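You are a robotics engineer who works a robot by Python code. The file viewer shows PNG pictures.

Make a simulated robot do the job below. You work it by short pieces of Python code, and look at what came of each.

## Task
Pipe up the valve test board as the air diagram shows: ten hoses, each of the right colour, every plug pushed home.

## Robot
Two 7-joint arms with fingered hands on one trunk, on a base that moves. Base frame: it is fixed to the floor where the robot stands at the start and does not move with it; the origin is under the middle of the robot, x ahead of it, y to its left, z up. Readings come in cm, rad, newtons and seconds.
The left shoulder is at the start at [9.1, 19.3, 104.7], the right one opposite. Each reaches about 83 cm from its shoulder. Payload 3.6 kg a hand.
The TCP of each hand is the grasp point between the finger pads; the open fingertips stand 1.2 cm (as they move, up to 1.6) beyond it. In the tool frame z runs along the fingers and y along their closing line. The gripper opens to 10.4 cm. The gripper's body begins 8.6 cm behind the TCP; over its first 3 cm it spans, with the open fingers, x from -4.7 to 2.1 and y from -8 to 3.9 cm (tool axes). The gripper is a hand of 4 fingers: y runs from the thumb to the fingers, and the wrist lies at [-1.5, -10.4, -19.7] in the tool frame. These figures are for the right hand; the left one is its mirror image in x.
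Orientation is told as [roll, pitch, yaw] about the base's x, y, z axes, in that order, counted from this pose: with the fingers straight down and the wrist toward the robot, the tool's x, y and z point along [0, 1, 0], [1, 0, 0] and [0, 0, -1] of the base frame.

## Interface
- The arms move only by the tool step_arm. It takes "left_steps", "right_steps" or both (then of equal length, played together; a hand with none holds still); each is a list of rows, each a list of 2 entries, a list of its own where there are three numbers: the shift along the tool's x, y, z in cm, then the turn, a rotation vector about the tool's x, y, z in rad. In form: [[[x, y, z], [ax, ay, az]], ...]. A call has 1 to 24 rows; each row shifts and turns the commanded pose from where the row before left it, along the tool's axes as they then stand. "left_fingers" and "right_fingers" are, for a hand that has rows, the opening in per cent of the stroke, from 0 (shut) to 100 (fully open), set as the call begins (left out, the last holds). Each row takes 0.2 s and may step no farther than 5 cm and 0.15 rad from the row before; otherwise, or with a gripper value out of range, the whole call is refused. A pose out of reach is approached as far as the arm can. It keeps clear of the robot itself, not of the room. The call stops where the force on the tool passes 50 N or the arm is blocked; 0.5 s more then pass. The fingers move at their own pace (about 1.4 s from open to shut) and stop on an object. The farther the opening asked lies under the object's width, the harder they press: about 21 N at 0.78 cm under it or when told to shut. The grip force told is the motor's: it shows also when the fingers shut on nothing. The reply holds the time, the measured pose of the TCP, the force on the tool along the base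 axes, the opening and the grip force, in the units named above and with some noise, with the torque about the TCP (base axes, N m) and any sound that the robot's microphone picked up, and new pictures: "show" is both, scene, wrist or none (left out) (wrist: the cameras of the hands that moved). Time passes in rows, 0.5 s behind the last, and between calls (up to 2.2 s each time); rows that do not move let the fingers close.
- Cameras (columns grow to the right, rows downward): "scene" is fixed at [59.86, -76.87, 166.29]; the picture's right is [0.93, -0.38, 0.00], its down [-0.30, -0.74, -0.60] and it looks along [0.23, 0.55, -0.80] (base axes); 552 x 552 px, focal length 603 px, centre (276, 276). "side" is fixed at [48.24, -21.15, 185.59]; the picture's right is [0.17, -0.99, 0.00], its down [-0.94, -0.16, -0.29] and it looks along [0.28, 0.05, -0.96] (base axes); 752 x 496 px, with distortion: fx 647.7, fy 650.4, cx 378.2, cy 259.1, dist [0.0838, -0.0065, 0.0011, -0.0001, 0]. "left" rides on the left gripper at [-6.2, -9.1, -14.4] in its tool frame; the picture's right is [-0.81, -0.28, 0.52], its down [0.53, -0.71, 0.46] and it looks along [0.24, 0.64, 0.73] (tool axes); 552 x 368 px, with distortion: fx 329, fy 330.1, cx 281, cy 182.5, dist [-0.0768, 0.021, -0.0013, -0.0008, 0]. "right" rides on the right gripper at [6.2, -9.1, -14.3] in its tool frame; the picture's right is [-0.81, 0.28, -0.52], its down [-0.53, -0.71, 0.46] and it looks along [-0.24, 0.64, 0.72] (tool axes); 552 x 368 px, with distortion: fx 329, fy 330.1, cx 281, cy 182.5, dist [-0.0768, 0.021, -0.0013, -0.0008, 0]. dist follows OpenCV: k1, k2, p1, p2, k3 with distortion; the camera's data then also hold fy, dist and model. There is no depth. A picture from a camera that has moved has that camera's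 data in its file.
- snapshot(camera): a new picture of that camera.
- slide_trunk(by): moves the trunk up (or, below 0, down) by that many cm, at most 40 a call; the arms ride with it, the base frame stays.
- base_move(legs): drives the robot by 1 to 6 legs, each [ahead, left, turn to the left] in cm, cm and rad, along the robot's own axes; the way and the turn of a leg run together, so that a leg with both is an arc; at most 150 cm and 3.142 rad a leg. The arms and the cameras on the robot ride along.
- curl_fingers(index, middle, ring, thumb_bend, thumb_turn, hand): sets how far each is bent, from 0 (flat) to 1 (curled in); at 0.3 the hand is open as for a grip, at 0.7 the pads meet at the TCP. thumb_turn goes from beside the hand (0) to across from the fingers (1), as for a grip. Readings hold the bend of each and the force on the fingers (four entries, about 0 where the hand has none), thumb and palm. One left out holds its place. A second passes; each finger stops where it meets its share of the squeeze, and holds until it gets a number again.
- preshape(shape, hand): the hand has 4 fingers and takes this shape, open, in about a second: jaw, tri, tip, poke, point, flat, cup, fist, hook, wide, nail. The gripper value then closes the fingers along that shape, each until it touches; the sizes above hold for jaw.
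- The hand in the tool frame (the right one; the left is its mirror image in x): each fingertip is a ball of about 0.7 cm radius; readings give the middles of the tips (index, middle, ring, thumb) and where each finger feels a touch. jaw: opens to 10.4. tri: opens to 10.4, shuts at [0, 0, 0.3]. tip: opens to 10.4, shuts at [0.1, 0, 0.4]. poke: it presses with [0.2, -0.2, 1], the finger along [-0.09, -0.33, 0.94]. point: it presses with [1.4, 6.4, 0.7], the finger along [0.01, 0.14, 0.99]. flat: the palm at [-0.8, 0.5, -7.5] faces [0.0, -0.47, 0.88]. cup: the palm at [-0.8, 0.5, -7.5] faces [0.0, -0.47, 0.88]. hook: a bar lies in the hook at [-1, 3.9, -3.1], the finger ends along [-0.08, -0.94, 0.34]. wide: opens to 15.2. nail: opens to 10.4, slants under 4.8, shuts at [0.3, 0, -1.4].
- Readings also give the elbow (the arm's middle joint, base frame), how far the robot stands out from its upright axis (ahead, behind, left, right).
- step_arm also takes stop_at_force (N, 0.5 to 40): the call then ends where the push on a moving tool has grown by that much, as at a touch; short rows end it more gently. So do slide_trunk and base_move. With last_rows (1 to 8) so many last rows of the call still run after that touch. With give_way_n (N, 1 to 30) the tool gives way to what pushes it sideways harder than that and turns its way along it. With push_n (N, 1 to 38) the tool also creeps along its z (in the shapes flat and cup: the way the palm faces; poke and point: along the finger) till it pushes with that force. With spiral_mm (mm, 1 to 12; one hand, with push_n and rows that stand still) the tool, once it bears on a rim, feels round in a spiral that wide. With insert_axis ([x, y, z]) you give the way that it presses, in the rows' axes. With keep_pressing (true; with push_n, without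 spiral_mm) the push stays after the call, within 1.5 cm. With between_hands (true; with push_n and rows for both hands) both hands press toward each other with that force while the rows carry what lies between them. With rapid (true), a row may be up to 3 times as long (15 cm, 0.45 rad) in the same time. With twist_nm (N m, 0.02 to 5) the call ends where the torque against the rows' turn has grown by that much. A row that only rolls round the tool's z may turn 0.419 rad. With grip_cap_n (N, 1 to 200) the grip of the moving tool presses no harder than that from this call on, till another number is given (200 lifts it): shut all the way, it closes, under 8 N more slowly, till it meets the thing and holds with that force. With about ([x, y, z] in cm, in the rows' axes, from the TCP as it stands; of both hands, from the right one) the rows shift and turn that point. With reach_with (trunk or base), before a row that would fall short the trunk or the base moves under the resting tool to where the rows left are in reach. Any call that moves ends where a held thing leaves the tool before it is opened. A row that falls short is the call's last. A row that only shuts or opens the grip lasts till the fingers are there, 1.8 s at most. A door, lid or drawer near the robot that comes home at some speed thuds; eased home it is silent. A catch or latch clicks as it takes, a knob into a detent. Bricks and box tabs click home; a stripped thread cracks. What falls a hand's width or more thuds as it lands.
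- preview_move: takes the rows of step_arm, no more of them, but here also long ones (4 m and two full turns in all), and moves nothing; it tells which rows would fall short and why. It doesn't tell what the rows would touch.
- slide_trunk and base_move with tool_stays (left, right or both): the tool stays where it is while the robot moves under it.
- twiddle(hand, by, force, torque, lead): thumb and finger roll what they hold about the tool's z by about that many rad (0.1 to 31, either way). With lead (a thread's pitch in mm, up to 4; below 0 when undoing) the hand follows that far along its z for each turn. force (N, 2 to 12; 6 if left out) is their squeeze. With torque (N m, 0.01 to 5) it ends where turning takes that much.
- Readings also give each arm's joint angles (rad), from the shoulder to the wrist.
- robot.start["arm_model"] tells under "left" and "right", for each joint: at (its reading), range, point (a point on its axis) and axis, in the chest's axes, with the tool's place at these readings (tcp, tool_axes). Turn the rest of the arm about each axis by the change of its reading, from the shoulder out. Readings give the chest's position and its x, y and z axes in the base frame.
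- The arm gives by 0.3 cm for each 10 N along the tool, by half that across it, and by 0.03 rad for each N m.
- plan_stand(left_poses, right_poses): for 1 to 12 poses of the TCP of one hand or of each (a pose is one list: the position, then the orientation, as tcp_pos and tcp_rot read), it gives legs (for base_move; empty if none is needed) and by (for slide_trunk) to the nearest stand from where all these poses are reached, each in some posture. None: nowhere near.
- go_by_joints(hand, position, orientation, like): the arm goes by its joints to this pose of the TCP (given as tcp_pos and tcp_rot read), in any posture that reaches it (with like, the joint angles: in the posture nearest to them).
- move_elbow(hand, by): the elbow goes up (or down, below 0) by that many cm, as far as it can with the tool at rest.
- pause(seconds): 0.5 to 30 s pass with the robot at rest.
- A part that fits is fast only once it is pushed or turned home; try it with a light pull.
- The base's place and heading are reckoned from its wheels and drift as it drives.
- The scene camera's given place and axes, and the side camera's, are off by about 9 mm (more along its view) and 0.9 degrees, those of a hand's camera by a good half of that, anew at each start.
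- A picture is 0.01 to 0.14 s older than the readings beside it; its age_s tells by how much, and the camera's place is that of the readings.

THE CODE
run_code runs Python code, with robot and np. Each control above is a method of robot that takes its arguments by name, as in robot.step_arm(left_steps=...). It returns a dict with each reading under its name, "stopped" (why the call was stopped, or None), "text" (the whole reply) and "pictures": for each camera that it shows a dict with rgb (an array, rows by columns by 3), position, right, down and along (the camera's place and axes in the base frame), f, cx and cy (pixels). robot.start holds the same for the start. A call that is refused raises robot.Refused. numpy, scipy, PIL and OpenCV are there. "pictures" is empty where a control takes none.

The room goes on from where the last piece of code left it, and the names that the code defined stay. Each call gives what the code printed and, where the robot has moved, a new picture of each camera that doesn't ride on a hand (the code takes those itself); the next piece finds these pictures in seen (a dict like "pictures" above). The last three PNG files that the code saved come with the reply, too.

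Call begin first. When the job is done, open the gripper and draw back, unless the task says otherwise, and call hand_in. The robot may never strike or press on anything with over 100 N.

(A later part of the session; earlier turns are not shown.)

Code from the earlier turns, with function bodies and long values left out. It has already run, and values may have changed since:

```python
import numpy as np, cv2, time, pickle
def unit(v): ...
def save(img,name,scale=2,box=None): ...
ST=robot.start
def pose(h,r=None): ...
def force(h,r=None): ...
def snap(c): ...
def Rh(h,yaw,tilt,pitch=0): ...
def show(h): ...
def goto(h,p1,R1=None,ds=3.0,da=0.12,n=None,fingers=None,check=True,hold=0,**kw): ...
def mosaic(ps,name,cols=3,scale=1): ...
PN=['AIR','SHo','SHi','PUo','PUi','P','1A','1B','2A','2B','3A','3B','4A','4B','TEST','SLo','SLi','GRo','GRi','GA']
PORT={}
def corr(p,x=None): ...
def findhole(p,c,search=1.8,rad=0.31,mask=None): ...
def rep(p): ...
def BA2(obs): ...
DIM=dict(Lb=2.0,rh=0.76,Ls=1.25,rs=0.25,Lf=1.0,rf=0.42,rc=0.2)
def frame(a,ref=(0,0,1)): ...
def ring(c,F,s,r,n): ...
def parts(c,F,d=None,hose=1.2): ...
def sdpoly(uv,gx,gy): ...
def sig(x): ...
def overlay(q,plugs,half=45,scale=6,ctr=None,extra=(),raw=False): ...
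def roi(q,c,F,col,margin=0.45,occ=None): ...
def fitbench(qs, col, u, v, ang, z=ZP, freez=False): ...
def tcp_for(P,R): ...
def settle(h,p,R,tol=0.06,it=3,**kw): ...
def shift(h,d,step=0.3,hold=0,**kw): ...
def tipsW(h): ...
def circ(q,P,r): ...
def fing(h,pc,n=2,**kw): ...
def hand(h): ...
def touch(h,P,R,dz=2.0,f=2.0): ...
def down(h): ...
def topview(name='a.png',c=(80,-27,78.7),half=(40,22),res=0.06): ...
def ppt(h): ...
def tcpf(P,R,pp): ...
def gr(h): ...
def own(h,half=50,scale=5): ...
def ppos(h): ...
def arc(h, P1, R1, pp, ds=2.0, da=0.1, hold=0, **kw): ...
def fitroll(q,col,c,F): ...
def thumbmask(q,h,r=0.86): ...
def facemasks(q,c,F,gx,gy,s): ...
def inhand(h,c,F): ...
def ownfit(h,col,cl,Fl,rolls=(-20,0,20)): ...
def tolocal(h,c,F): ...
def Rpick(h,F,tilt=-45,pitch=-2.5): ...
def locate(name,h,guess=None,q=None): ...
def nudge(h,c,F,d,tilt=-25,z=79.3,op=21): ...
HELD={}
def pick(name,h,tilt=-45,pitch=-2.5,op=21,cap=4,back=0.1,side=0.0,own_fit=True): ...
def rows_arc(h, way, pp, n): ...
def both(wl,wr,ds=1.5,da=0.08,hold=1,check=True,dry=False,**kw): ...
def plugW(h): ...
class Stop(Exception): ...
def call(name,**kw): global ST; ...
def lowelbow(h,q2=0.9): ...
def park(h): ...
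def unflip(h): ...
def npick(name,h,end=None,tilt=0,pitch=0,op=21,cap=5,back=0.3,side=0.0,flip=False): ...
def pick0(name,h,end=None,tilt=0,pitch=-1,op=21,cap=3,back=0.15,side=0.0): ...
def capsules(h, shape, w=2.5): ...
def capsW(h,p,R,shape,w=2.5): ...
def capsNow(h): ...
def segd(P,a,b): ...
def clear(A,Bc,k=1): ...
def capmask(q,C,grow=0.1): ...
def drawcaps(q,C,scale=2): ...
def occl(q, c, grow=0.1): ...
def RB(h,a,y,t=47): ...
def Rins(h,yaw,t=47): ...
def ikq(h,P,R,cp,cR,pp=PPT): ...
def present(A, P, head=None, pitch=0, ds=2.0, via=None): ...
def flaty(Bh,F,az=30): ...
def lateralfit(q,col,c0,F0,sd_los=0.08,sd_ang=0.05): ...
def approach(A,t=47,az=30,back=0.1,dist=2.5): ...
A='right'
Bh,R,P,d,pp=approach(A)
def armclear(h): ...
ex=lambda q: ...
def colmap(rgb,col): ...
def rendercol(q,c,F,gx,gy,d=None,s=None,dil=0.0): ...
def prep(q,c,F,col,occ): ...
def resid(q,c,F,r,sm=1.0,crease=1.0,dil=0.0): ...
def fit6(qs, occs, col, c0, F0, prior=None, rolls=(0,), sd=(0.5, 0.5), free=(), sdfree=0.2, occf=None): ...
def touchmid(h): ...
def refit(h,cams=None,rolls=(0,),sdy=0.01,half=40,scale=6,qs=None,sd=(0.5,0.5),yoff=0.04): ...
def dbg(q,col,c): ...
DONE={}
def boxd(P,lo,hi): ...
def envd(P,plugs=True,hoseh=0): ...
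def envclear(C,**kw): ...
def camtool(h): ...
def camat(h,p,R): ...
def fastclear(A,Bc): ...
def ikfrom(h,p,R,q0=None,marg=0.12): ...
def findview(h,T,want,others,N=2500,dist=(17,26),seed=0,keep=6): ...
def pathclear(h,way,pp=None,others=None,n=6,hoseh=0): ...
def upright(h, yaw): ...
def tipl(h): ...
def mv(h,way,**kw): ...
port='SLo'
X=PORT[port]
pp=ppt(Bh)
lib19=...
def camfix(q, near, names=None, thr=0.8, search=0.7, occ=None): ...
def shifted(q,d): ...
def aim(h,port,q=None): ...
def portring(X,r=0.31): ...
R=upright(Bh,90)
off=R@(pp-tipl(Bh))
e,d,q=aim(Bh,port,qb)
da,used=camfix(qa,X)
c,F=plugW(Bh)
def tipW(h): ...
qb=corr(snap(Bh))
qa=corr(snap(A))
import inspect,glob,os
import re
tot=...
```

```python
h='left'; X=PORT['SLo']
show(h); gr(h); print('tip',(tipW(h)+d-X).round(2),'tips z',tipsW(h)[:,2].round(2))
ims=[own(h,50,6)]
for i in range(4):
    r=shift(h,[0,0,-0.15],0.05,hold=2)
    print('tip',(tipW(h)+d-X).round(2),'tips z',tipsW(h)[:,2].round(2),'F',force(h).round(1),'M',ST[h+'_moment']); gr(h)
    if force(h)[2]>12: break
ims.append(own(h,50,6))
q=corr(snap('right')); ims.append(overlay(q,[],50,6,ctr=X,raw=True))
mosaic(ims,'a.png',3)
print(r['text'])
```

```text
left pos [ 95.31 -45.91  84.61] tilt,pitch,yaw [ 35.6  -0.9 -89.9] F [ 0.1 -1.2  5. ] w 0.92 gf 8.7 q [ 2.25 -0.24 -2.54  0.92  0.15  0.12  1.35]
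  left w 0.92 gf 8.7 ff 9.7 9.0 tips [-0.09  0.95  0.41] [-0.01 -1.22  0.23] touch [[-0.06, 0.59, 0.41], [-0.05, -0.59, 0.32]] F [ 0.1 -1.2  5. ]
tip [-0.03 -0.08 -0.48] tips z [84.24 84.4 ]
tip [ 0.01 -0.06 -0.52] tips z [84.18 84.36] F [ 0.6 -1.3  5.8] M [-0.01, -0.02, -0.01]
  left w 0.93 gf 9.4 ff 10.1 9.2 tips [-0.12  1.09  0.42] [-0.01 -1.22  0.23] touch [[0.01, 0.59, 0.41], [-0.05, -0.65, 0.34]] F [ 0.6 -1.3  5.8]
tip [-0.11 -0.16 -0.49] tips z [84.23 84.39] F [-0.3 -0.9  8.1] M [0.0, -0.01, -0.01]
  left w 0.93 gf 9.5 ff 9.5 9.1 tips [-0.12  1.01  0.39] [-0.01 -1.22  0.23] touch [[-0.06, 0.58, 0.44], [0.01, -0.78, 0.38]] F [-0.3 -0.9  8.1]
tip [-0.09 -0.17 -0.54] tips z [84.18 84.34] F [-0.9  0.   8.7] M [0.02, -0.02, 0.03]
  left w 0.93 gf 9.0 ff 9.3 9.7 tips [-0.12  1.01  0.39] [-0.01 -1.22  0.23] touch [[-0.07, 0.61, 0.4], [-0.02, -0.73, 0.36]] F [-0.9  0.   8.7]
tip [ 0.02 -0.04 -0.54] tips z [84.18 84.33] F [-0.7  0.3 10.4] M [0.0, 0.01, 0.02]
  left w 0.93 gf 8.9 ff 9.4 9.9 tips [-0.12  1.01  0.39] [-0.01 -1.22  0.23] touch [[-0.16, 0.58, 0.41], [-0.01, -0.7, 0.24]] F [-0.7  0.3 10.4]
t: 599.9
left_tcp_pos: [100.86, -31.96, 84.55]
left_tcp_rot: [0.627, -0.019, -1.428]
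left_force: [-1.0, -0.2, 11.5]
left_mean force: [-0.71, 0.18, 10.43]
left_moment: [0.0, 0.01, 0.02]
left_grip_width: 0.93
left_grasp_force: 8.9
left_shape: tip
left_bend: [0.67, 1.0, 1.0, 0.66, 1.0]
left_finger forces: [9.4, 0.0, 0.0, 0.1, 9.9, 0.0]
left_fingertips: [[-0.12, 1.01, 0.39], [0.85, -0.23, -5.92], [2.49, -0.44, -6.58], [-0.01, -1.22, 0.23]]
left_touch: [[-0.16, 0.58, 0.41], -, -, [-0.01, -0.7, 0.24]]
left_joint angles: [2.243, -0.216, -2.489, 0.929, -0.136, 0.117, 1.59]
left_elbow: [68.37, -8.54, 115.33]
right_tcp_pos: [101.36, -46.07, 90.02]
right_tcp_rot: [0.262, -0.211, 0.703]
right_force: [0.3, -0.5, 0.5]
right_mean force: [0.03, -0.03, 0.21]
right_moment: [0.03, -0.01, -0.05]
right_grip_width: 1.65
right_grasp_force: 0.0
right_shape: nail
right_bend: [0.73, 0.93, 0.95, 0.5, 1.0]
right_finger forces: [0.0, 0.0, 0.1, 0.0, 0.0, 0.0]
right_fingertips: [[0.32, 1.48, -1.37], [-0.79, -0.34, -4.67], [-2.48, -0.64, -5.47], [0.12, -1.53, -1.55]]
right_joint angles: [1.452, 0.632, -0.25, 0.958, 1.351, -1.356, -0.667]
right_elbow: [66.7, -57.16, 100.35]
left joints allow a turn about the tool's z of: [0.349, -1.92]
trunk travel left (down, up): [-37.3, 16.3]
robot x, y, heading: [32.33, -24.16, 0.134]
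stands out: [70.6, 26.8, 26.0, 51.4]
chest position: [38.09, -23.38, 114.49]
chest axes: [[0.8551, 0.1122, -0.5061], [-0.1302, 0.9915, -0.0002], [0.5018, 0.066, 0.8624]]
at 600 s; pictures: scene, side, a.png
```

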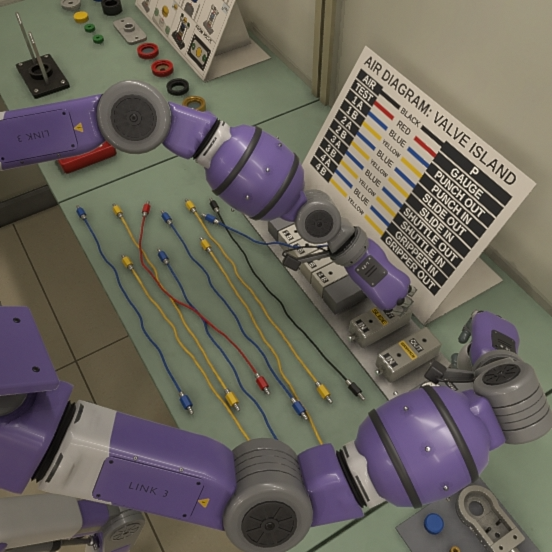

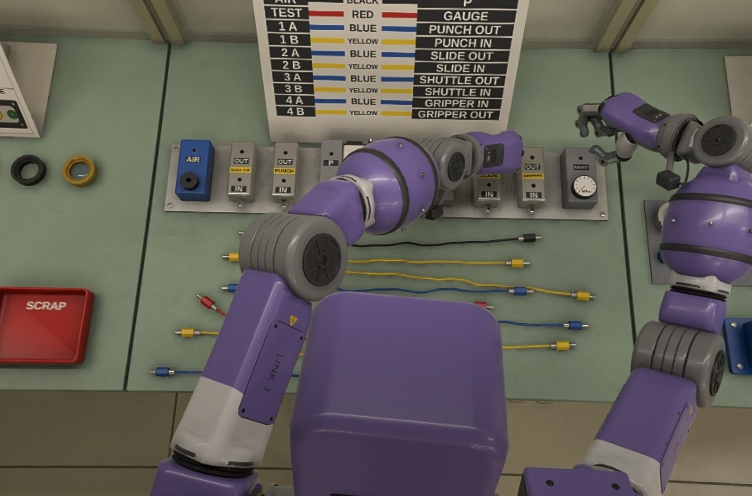

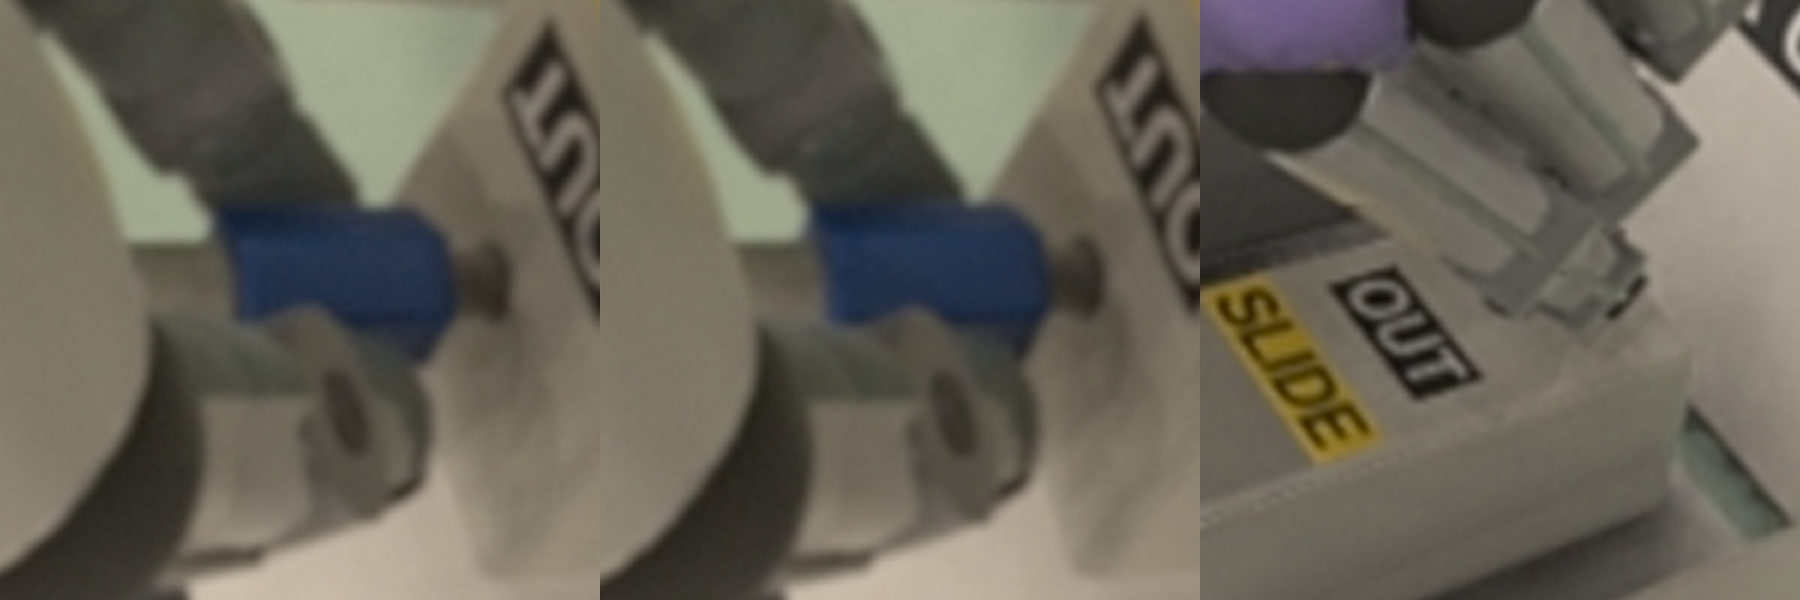

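```python
ims=[]
for i in range(6):
    r=shift(h,[0,0,-0.15],0.05,hold=2)
    print('tip',(tipW(h)+d-X).round(2),'tips z',tipsW(h)[:,2].round(2),'F',force(h).round(1),'M',ST[h+'_moment']); gr(h)
    ims.append(own(h,50,6))
    if force(h)[2]>17 or 'click' in r['text']: break
mosaic(ims,'a.png',3)
```

```text
tip [ 0.04 -0.03 -0.59] tips z [84.14 84.28] F [-1.5  1.  11.9] M [-0.01, -0.03, -0.04]
  left w 0.94 gf 8.5 ff 9.5 10.5 tips [-0.12  1.01  0.39] [-0.01 -1.22  0.23] touch [[-0.11, 0.62, 0.44], [-0.06, -0.72, 0.31]] F [-1.5  1.  11.9]
tip [ 0.02 -0.04 -0.97] tips z [83.75 83.83] F [-1.   0.7 11.5] M [0.02, -0.01, 0.01]
  left w 0.84 gf 8.8 ff 8.7 9.9 tips [-0.12  1.01  0.39] [-0.01 -1.24  0.32] touch [[-0.12, 0.63, 0.44], [-0.05, -0.71, 0.32]] F [-1.   0.7 11.5]
tip [-0.16 -0.07 -1.1 ] tips z [83.62 83.7 ] F [ 0.   0.5 11.3] M [-0.02, -0.04, -0.01]
  left w 0.83 gf 8.8 ff 9.0 9.7 tips [-0.12  1.01  0.39] [-0.01 -1.24  0.32] touch [[-0.16, 0.58, 0.45], [0.0, -0.77, 0.22]] F [ 0.   0.5 11.3]
tip [-0.03 -0.05 -1.24] tips z [83.48 83.56] F [ 0.3  0.2 10.9] M [0.0, -0.02, 0.0]
  left w 0.83 gf 8.7 ff 9.2 9.3 tips [-0.12  1.01  0.39] [-0.01 -1.24  0.32] touch [[-0.06, 0.56, 0.39], [0.03, -0.73, 0.36]] F [ 0.3  0.2 10.9]
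tip [ 0.09 -0.09 -1.28] tips z [83.44 83.52] F [-0.2  1.2 13.1] M [0.02, -0.04, 0.01]
  left w 0.84 gf 8.5 ff 10.4 11.8 tips [-0.12  1.01  0.39] [-0.01 -1.24  0.32] touch [[-0.19, 0.77, 0.43], [-0.13, -0.83, 0.44]] F [-0.2  1.2 13.1]
tip [ 0.09 -0.11 -1.28] tips z [83.44 83.52] F [-2.4  2.  15.3] M [0.05, 0.01, 0.01]
  left w 0.84 gf 9.0 ff 10.3 14.3 tips [-0.12  1.01  0.39] [-0.01 -1.24  0.32] touch [[-0.21, 0.7, 0.52], [-0.15, -0.9, 0.55]] F [-2.4  2.  15.3]
at 607 s; pictures: scene, side, a.png
```

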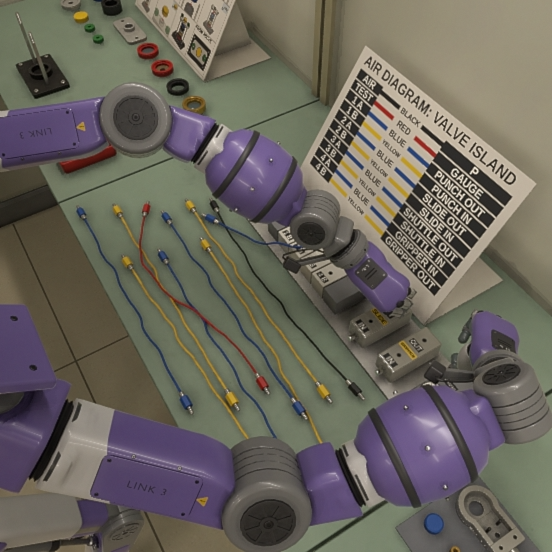

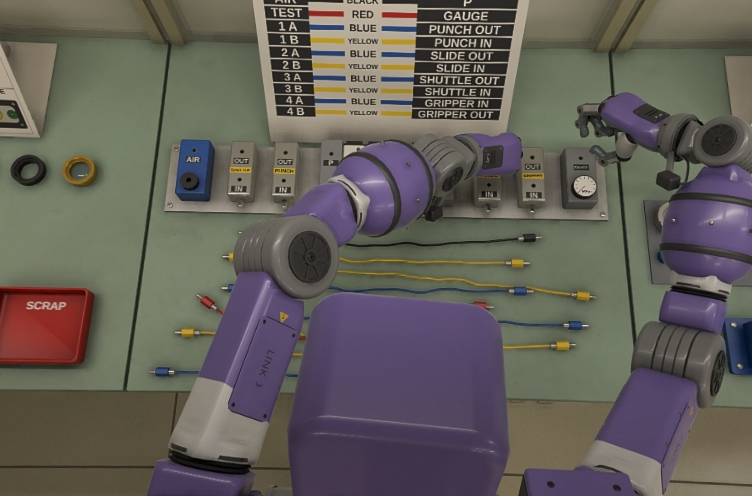

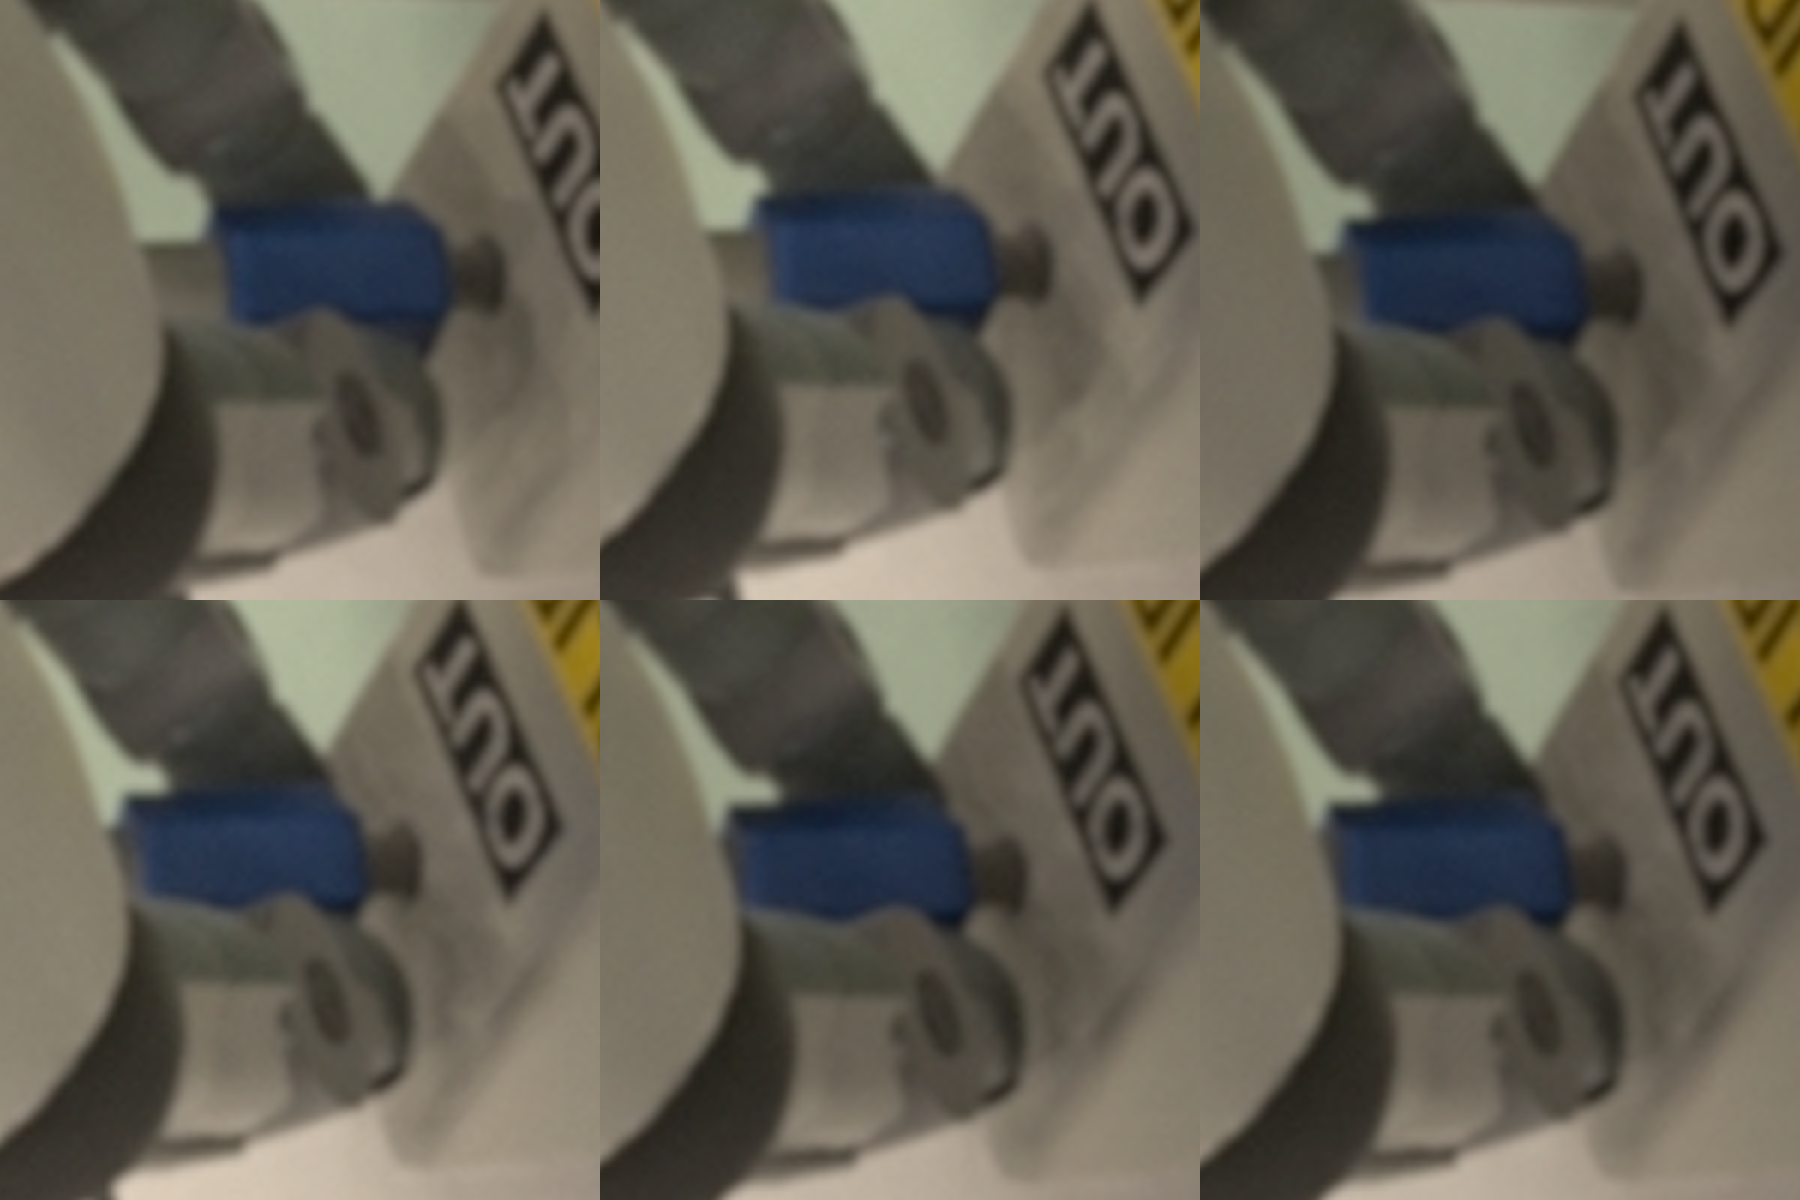

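```python
Rk=pose(h)[1]; Pk=ppos(h); print(Pk, d, X)
shift(h,[0,0,0.45],0.1,hold=2); gr(h); print(ppos(h))
fing(h,17,3); gr(h)
ims=[own(h,50,6)]
Pt=np.array([Pk[0],Pk[1],85.75]); pp=ppt(h)
goto(h,tcpf(Pt,Rk,pp),Rk,ds=0.4,hold=2,check=False); gr(h); print(ppos(h))
ims.append(own(h,60,5))
q=corr(snap('right')); ims.append(overlay(q,[],50,6,ctr=X+[0,0,1.5],raw=True))
mosaic(ims,'a.png',3)
```

```text
[ 95.577 -45.814  83.482] [-0.131  0.028 -0.12 ] [ 94.958 -45.734  82.609]
  left w 0.83 gf 9.2 ff 9.0 11.3 tips [-0.12  1.01  0.39] [-0.12 -1.26  0.27] touch [[-0.12, 0.62, 0.42], [-0.12, -0.72, 0.46]] F [0.8 0.4 9.6]
[ 95.489 -45.79   83.5  ]
  left w 1.52 gf 0.1 ff 0.1 0.0 tips [-0.07  1.64  0.52] [ 0.   -1.69  0.31] touch [None, None] F [-0.1  0.2  0.1]
  goto left off by 0.61 cm 0.012 rad
  left w 1.52 gf 0.1 ff 0.1 0.0 tips [-0.07  1.64  0.52] [ 0.   -1.69  0.31] touch [None, None] F [ 0.1 -0.1  0. ]
[ 95.501 -45.844  85.142]
at 613 s; pictures: scene, side, a.png
```

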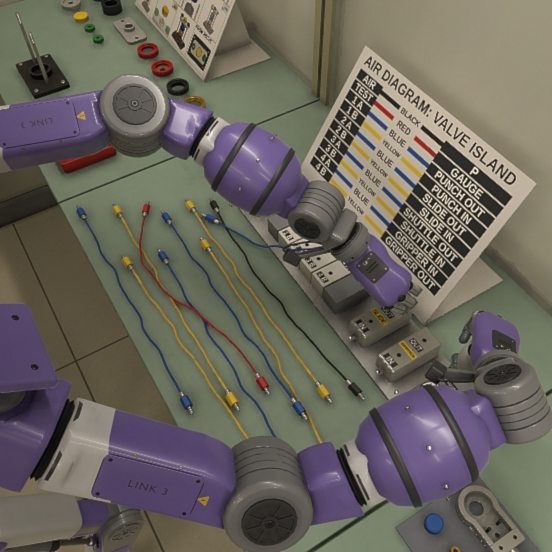

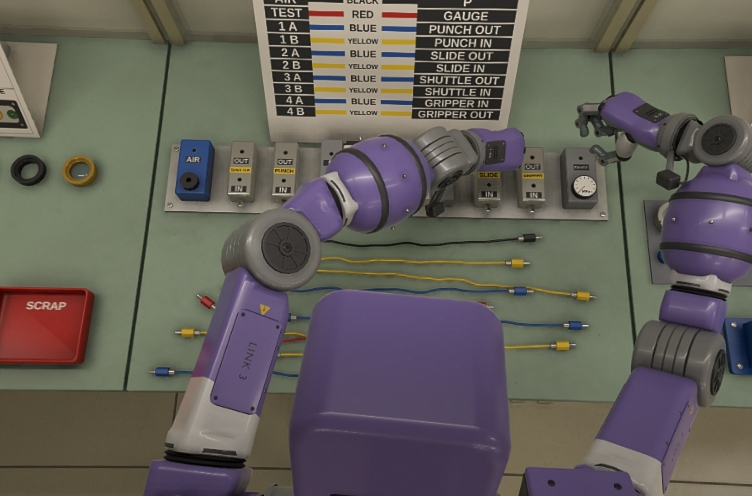

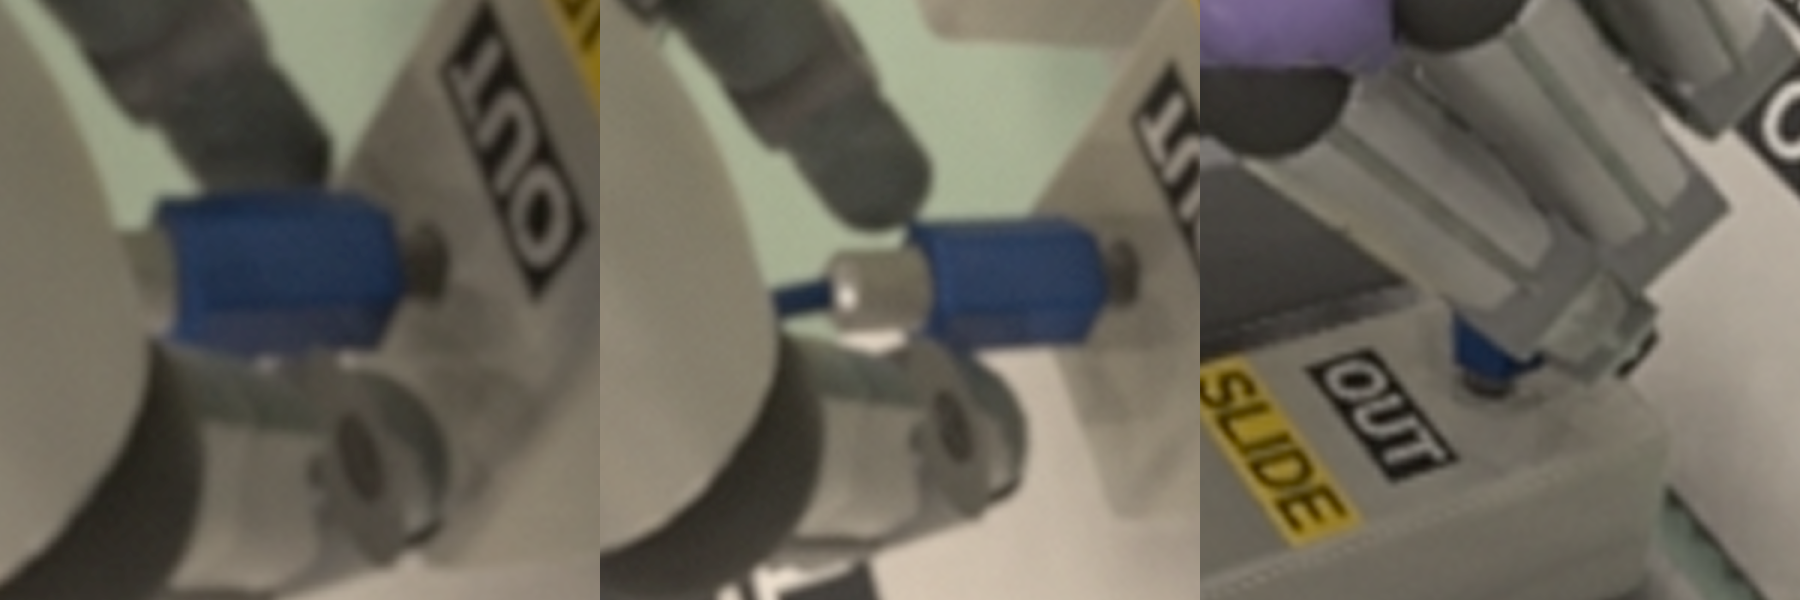

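```python
Pt=np.array([95.15,-45.82,85.75])
settle(h,tcpf(Pt,Rk,pp),Rk,tol=0.06,it=4); print(ppos(h))
fing(h,0,5,grip_cap_n=4); gr(h); print(ppos(h))
def touchW(h):
    tp,tR=pose(h); t=ST.get(h+'_touch') or [None]*4
    return [None if not t[i] else (tp+tR@np.array(t[i])).round(2) for i in(0,3)]
print(tipsW(h).round(2),touchW(h))
ims=[own(h,60,5)]
q=corr(snap('right')); ims.append(overlay(q,[],50,6,ctr=X+[0,0,1.5],raw=True))
mosaic(ims,'a.png',3)
```

```text
[ 95.158 -45.736  85.824]
  left w 0.17 gf 3.7 ff 5.0 4.7 tips [-0.15  0.84  0.54] [-0.01 -1.09  0.33] touch [[-0.09, 0.39, 0.57], [-0.07, -0.46, 0.33]] F [-0.2 -0.3  0.1]
[ 95.11  -45.654  85.779]
[[ 95.11 -46.62  85.67]
 [ 95.11 -44.69  85.88]] [array([ 95.18, -46.17,  85.67]), array([ 95.06, -45.32,  85.86])]
at 617 s; pictures: scene, side, a.png
```

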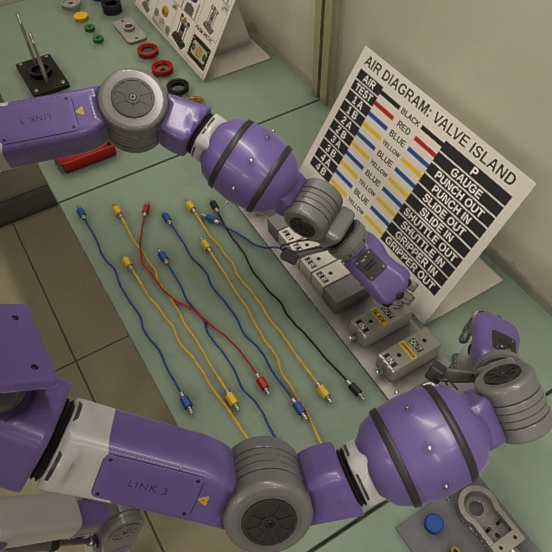

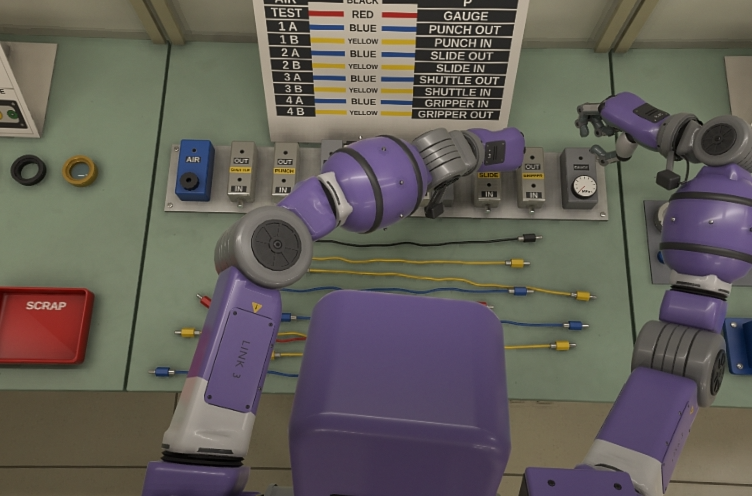

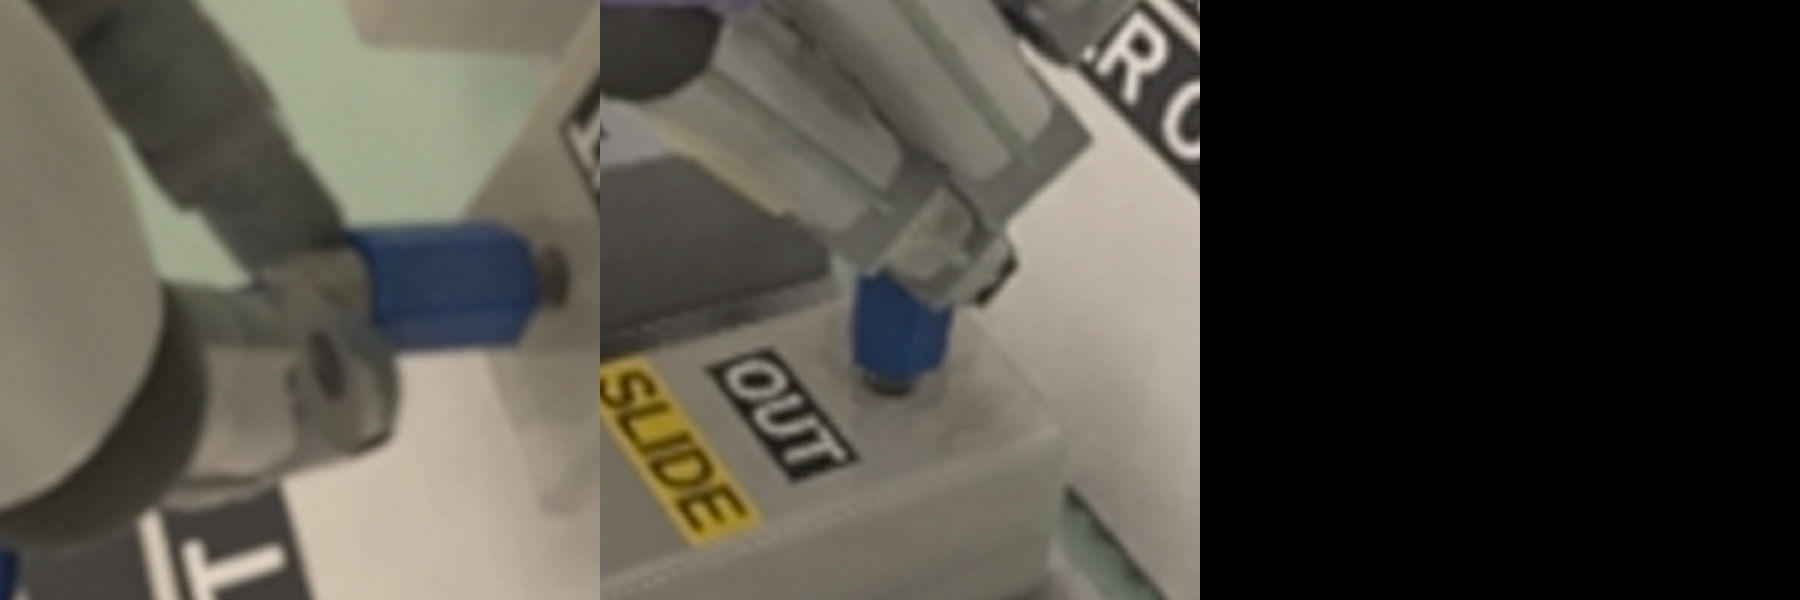

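```python
fing(h,0,3,grip_cap_n=9); gr(h)
ims=[]
def st():
    print('pp',ppos(h).round(2),'F',force(h).round(1),'w',ST[h+'_grip_width'],'ff',ST[h+'_finger forces'][0],ST[h+'_finger forces'][4],'touch',touchW(h))
for i in range(7):
    r=shift(h,[0,0,-0.24],0.06,hold=2); st()
    q=corr(snap('right')); ims.append(overlay(q,[],40,6,ctr=X+[0,0,1.5],raw=True))
    if force(h)[2]>24 or 'click' in r['text']: break
mosaic(ims,'a.png',4)
```

```text
left w 0.18 gf 8.8 ff 9.9 9.4 tips [-0.15  0.84  0.54] [-0.02 -1.03  0.25] touch [[-0.1, 0.37, 0.4], [-0.01, -0.47, 0.28]] F [ 0.1 -0.3 -0.1]
pp [ 95.23 -45.69  85.81] F [-0.2 -0.7  3.9] w 0.3 ff 10.5 9.9 touch [array([ 95.13, -46.25,  85.78]), array([ 95.19, -45.3 ,  85.86])]
pp [ 95.14 -45.73  85.62] F [ 0.2 -1.1  5.8] w 0.3 ff 10.8 9.9 touch [array([ 94.98, -46.24,  85.54]), array([ 95.08, -45.36,  85.71])]
pp [ 95.27 -45.74  85.53] F [-0.2 -0.3  8.9] w 0.23 ff 11.1 10.1 touch [array([ 95.25, -46.32,  85.33]), array([ 95.23, -45.47,  85.56])]
pp [ 95.2  -45.88  85.42] F [-0.2  0.2 10.9] w 0.24 ff 11.7 11.0 touch [array([ 95.14, -46.43,  85.29]), array([ 95.24, -45.55,  85.44])]
  [ heard: snap ]
pp [ 95.19 -45.64  85.1 ] F [-0.4 -0.8 11.1] w 0.21 ff 11.2 9.8 touch [array([ 95.19, -46.26,  84.99]), array([ 95.14, -45.21,  85.21])]
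pp [ 95.15 -45.81  84.81] F [-0.6  0.6 12. ] w 0.23 ff 11.6 11.9 touch [array([ 95.19, -46.32,  84.63]), array([ 95.28, -45.38,  84.73])]
pp [ 95.18 -45.82  84.78] F [-0.   1.4 15.5] w 0.23 ff 13.3 12.9 touch [array([ 95.11, -46.5 ,  84.66]), array([ 95.14, -45.42,  84.68])]
at 627 s; pictures: scene, side, a.png
```

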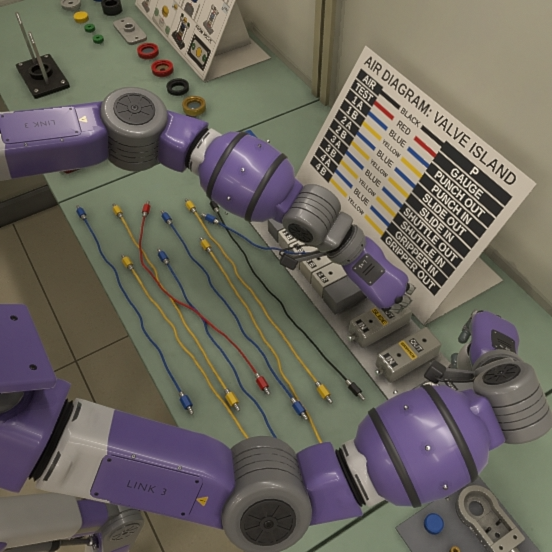

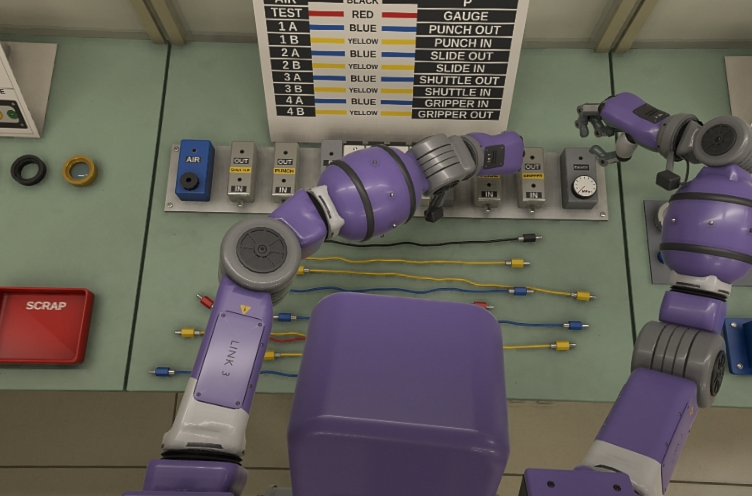

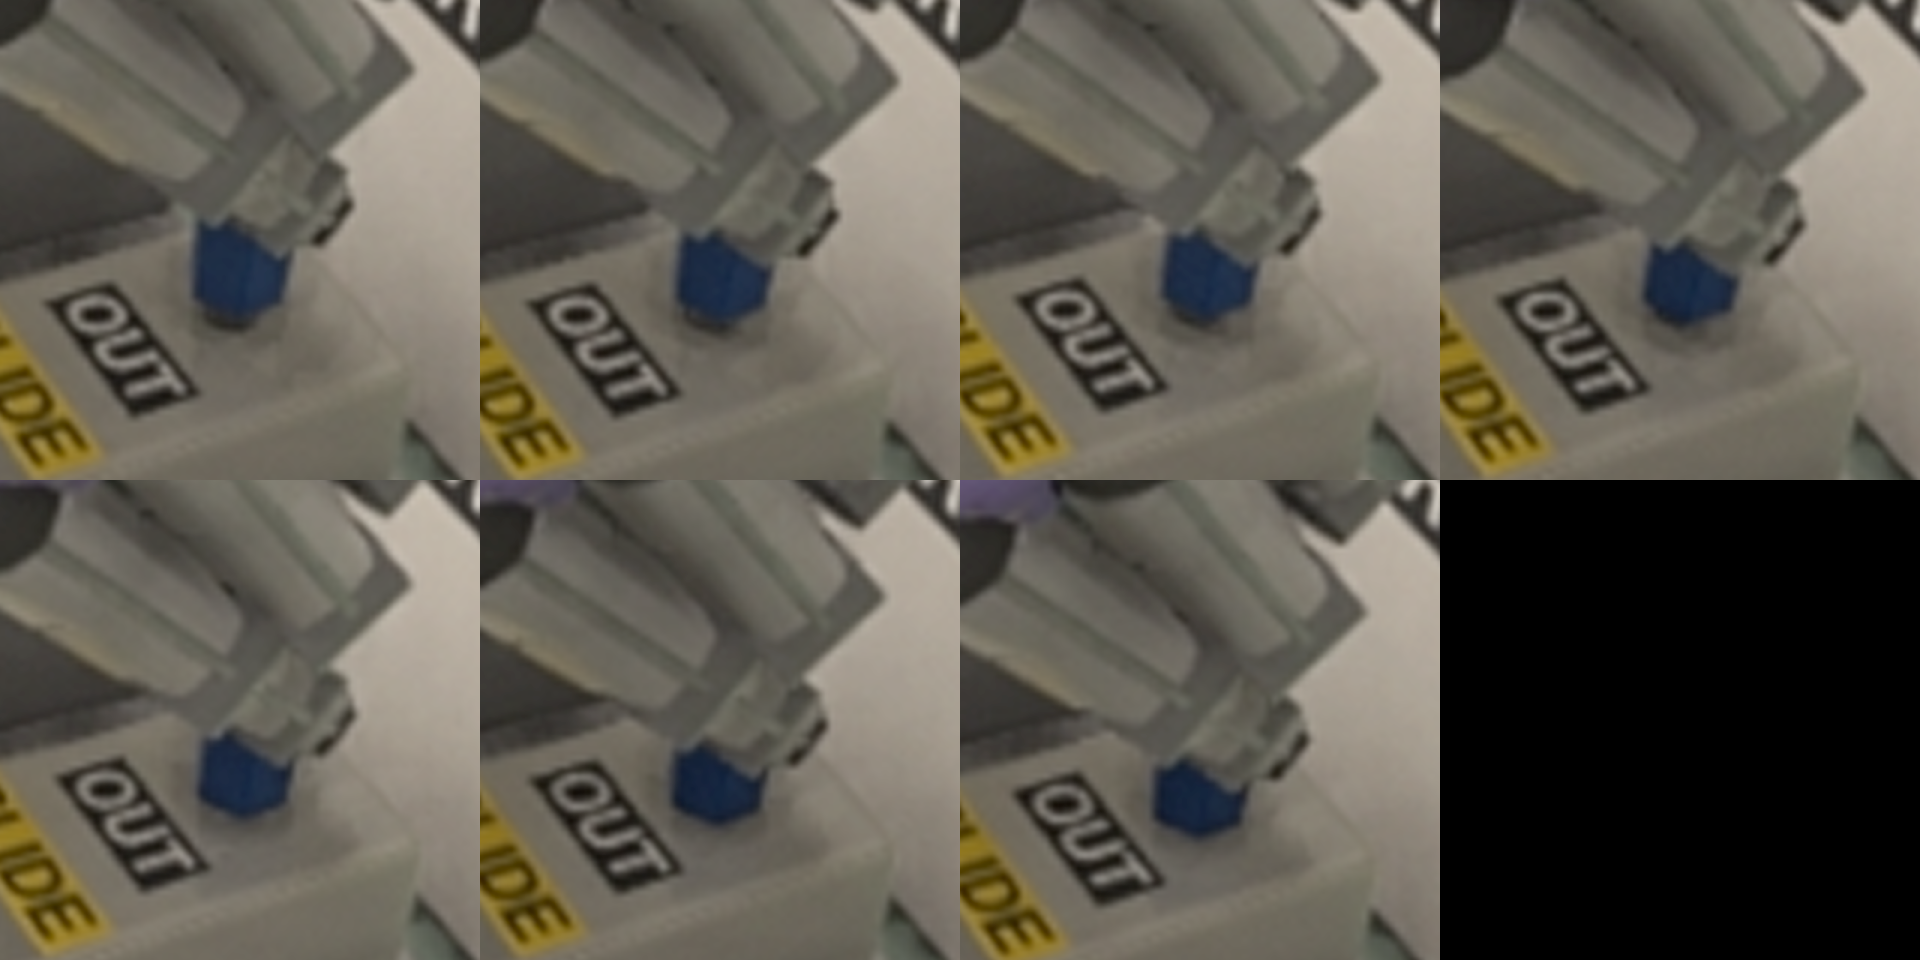

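```python
ims=[]
shift(h,[0,0,0.7],0.1,hold=2); st()
for i in range(5):
    r=shift(h,[0,0,0.2],0.07,hold=2); st()
    if force(h)[2]<-3.5: break
q=corr(snap('right')); ims.append(overlay(q,[],40,6,ctr=X+[0,0,1.5],raw=True)); ims.append(own(h,48,5))
shift(h,[0,0,-0.2],0.1,hold=1)
fing(h,24,3); gr(h)
q=corr(snap('right')); c=X+[0,0,1.0]; ims.append(overlay(q,[(c,frame([0,0,-1],(0,1,0)))],40,6,ctr=X+[0,0,1.5])); ims.append(own(h,48,5))
mosaic(ims,'a.png',4)
```

```text
pp [ 95.02 -45.8   85.06] F [0.3 0.6 5.5] w 0.19 ff 10.3 10.3 touch [array([ 95.02, -46.23,  84.91]), array([ 95.05, -45.35,  85.1 ])]
pp [ 95.02 -45.77  85.07] F [-0.9 -0.3  3.7] w 0.22 ff 11.0 10.0 touch [array([ 94.98, -46.28,  84.84]), array([ 95.02, -45.39,  85.18])]
pp [ 95.12 -45.6   85.14] F [ 0.  -1.1  1. ] w 0.21 ff 9.8 8.5 touch [array([ 95.22, -46.1 ,  85.04]), array([ 95.13, -45.23,  85.25])]
pp [ 95.13 -45.6   85.18] F [-0.7 -0.6 -0.7] w 0.19 ff 8.9 8.5 touch [array([ 95.2 , -46.14,  85.1 ]), array([ 95.16, -45.17,  85.26])]
pp [ 95.03 -45.57  85.33] F [-0.7 -0.4 -0.6] w 0.15 ff 8.1 7.8 touch [array([ 95.09, -46.13,  85.33]), array([ 95.05, -45.17,  85.36])]
pp [ 94.91 -45.7   85.51] F [ 0.  -0.1 -3.4] w 0.12 ff 7.5 7.8 touch [array([ 94.92, -46.27,  85.38]), array([ 94.91, -45.42,  85.43])]
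  left w 2.73 gf 0.0 ff 0.1 0.1 tips [-0.01  2.05  0.41] [ 0.04 -2.06  0.26] touch [None, None] F [ 0.  -0.1 -1. ]
at 639 s; pictures: scene, side, a.png
```

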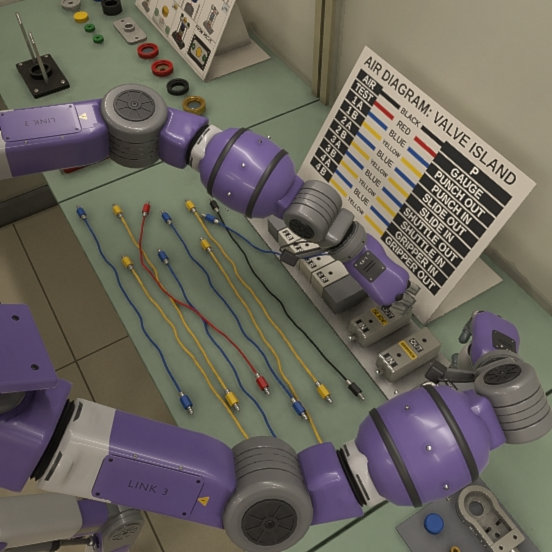

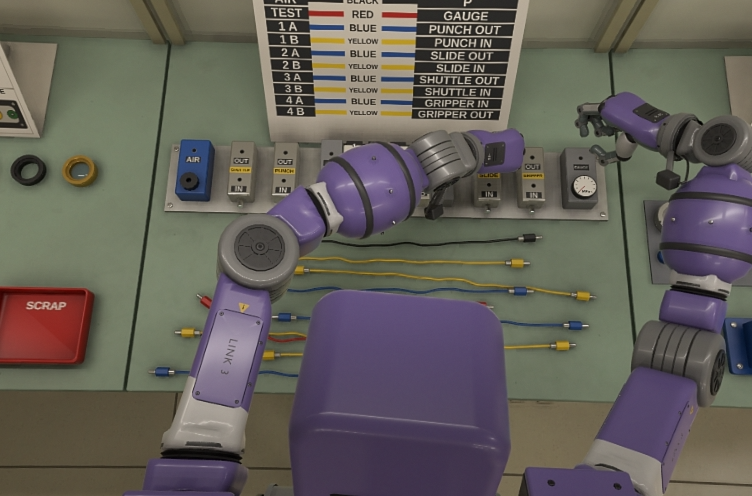

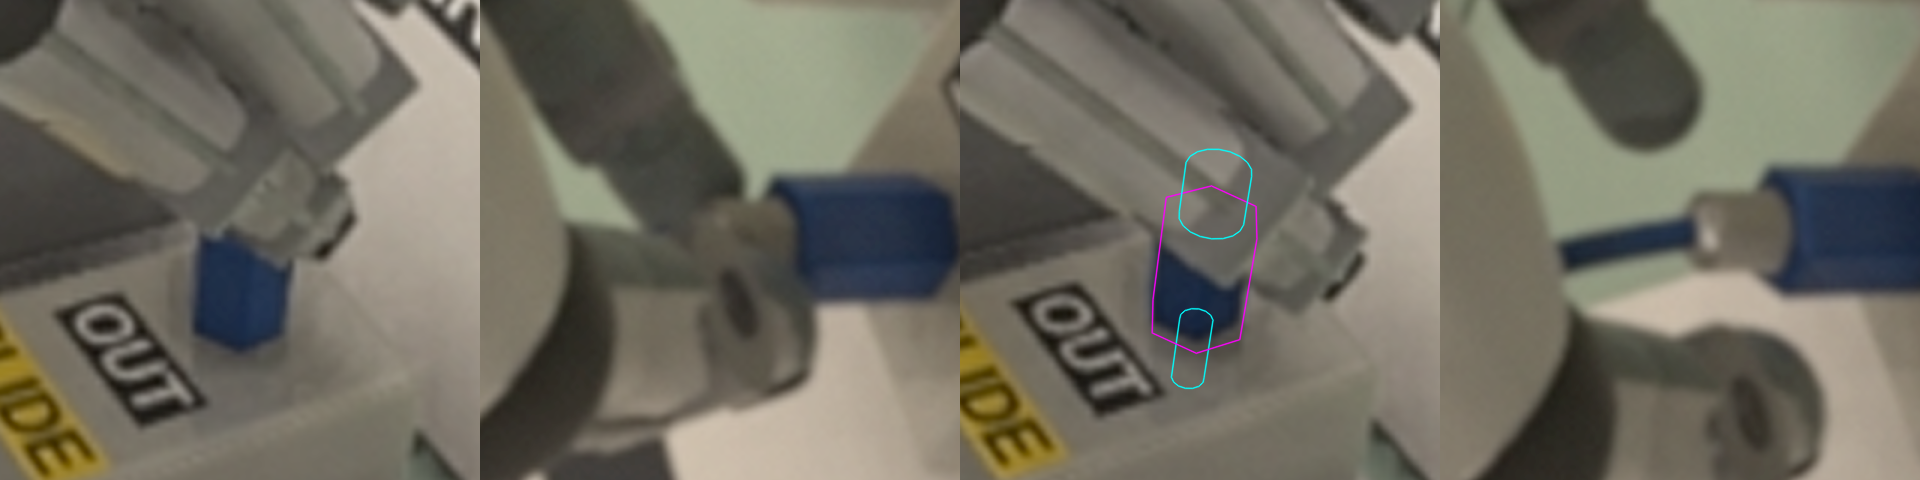

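```python
DONE['SLo']='b1'; HELD.pop('left',None)
shift(h,[-3,0,1.0],0.5,stop_at_force=5); show(h)
qs=[corr(snap(c)) for c in('scene','right','left')]
mosaic([overlay(qs[0],[],120,3,ctr=np.array([90,-32,88.]),raw=True),qs[1]['rgb'],qs[2]['rgb']],'a.png',3)
```

```text
left pos [ 91.94 -45.71  86.84] tilt,pitch,yaw [ 36.2  -1.2 -90. ] F [-0.7 -1.2 -0.8] w 2.73 gf 0.0 q [ 1.99  0.06 -1.77  1.2  -1.99  0.5   2.78]
at 640 s; pictures: scene, side
```

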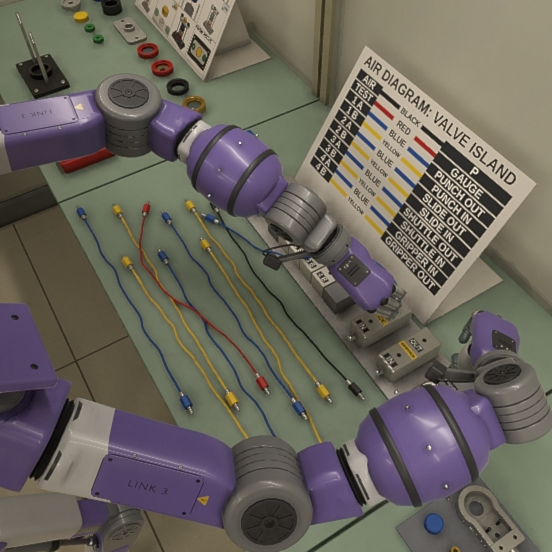

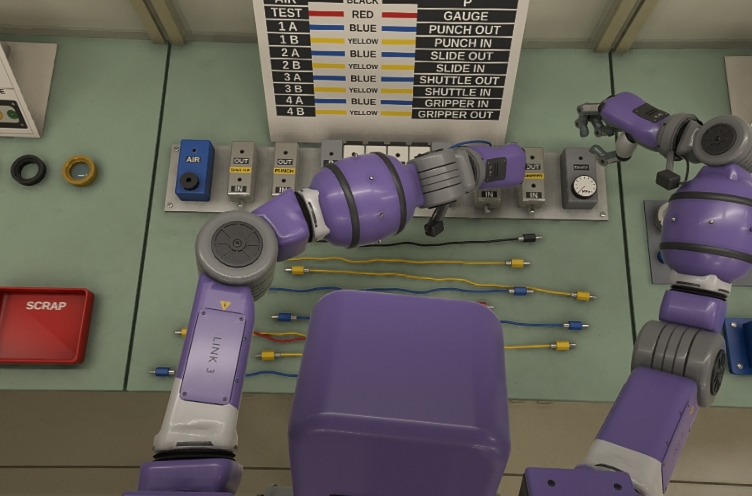

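```python
def mosaic(ps,name,cols=3,scale=1):
    ims=[p['rgb'] if isinstance(p,dict) else np.array(p) for p in ps]; cols=min(cols,len(ims))
    H=max(i.shape[0] for i in ims);W=max(i.shape[1] for i in ims)
    M=np.zeros((H*((len(ims)+cols-1)//cols),W*cols,3),np.uint8)
    for k,i in enumerate(ims): M[H*(k//cols):H*(k//cols)+i.shape[0],W*(k%cols):W*(k%cols)+i.shape[1]]=i
    s=min(scale,1900/max(M.shape[:2]))
    if s!=1: M=cv2.resize(M,None,fx=s,fy=s,interpolation=cv2.INTER_AREA if s<1 else cv2.INTER_CUBIC)
    save(M,name,1)
shift(h,[-4,0,7],1.5,stop_at_force=6); show(h)
print(mv(h,[(np.array([84,-25,100.]),Rh(h,40,25,0)),(np.array([82,-2,96.]),Rh(h,-10,15,0))],ds=3,da=0.12,dry=True))
qs=[corr(snap(c)) for c in('scene','right','left')]
mosaic([overlay(qs[0],[],100,3,ctr=np.array([90,-32,88.]),raw=True),qs[1]['rgb'],qs[2]['rgb']],'a.png',3)
```

```text
left pos [ 87.93 -45.85  93.92] tilt,pitch,yaw [ 36.2  -1.2 -90. ] F [ 0.2 -0.3 -1.2] w 2.73 gf 0.1 q [ 1.94  0.15 -1.49  1.46 -2.16  0.81  2.84]
left hand would fall short: row 12, 13, 14, 15, 20 (row 12: joint 6, 7 at its end (1 is at the shoulder); short by 1.4 cm and 0.087 rad; another posture of the arm reaches the last pose; with reach_with the robot looks for a place from which the rows are in reach)
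None
at 644 s; pictures: scene, side, a.png
```

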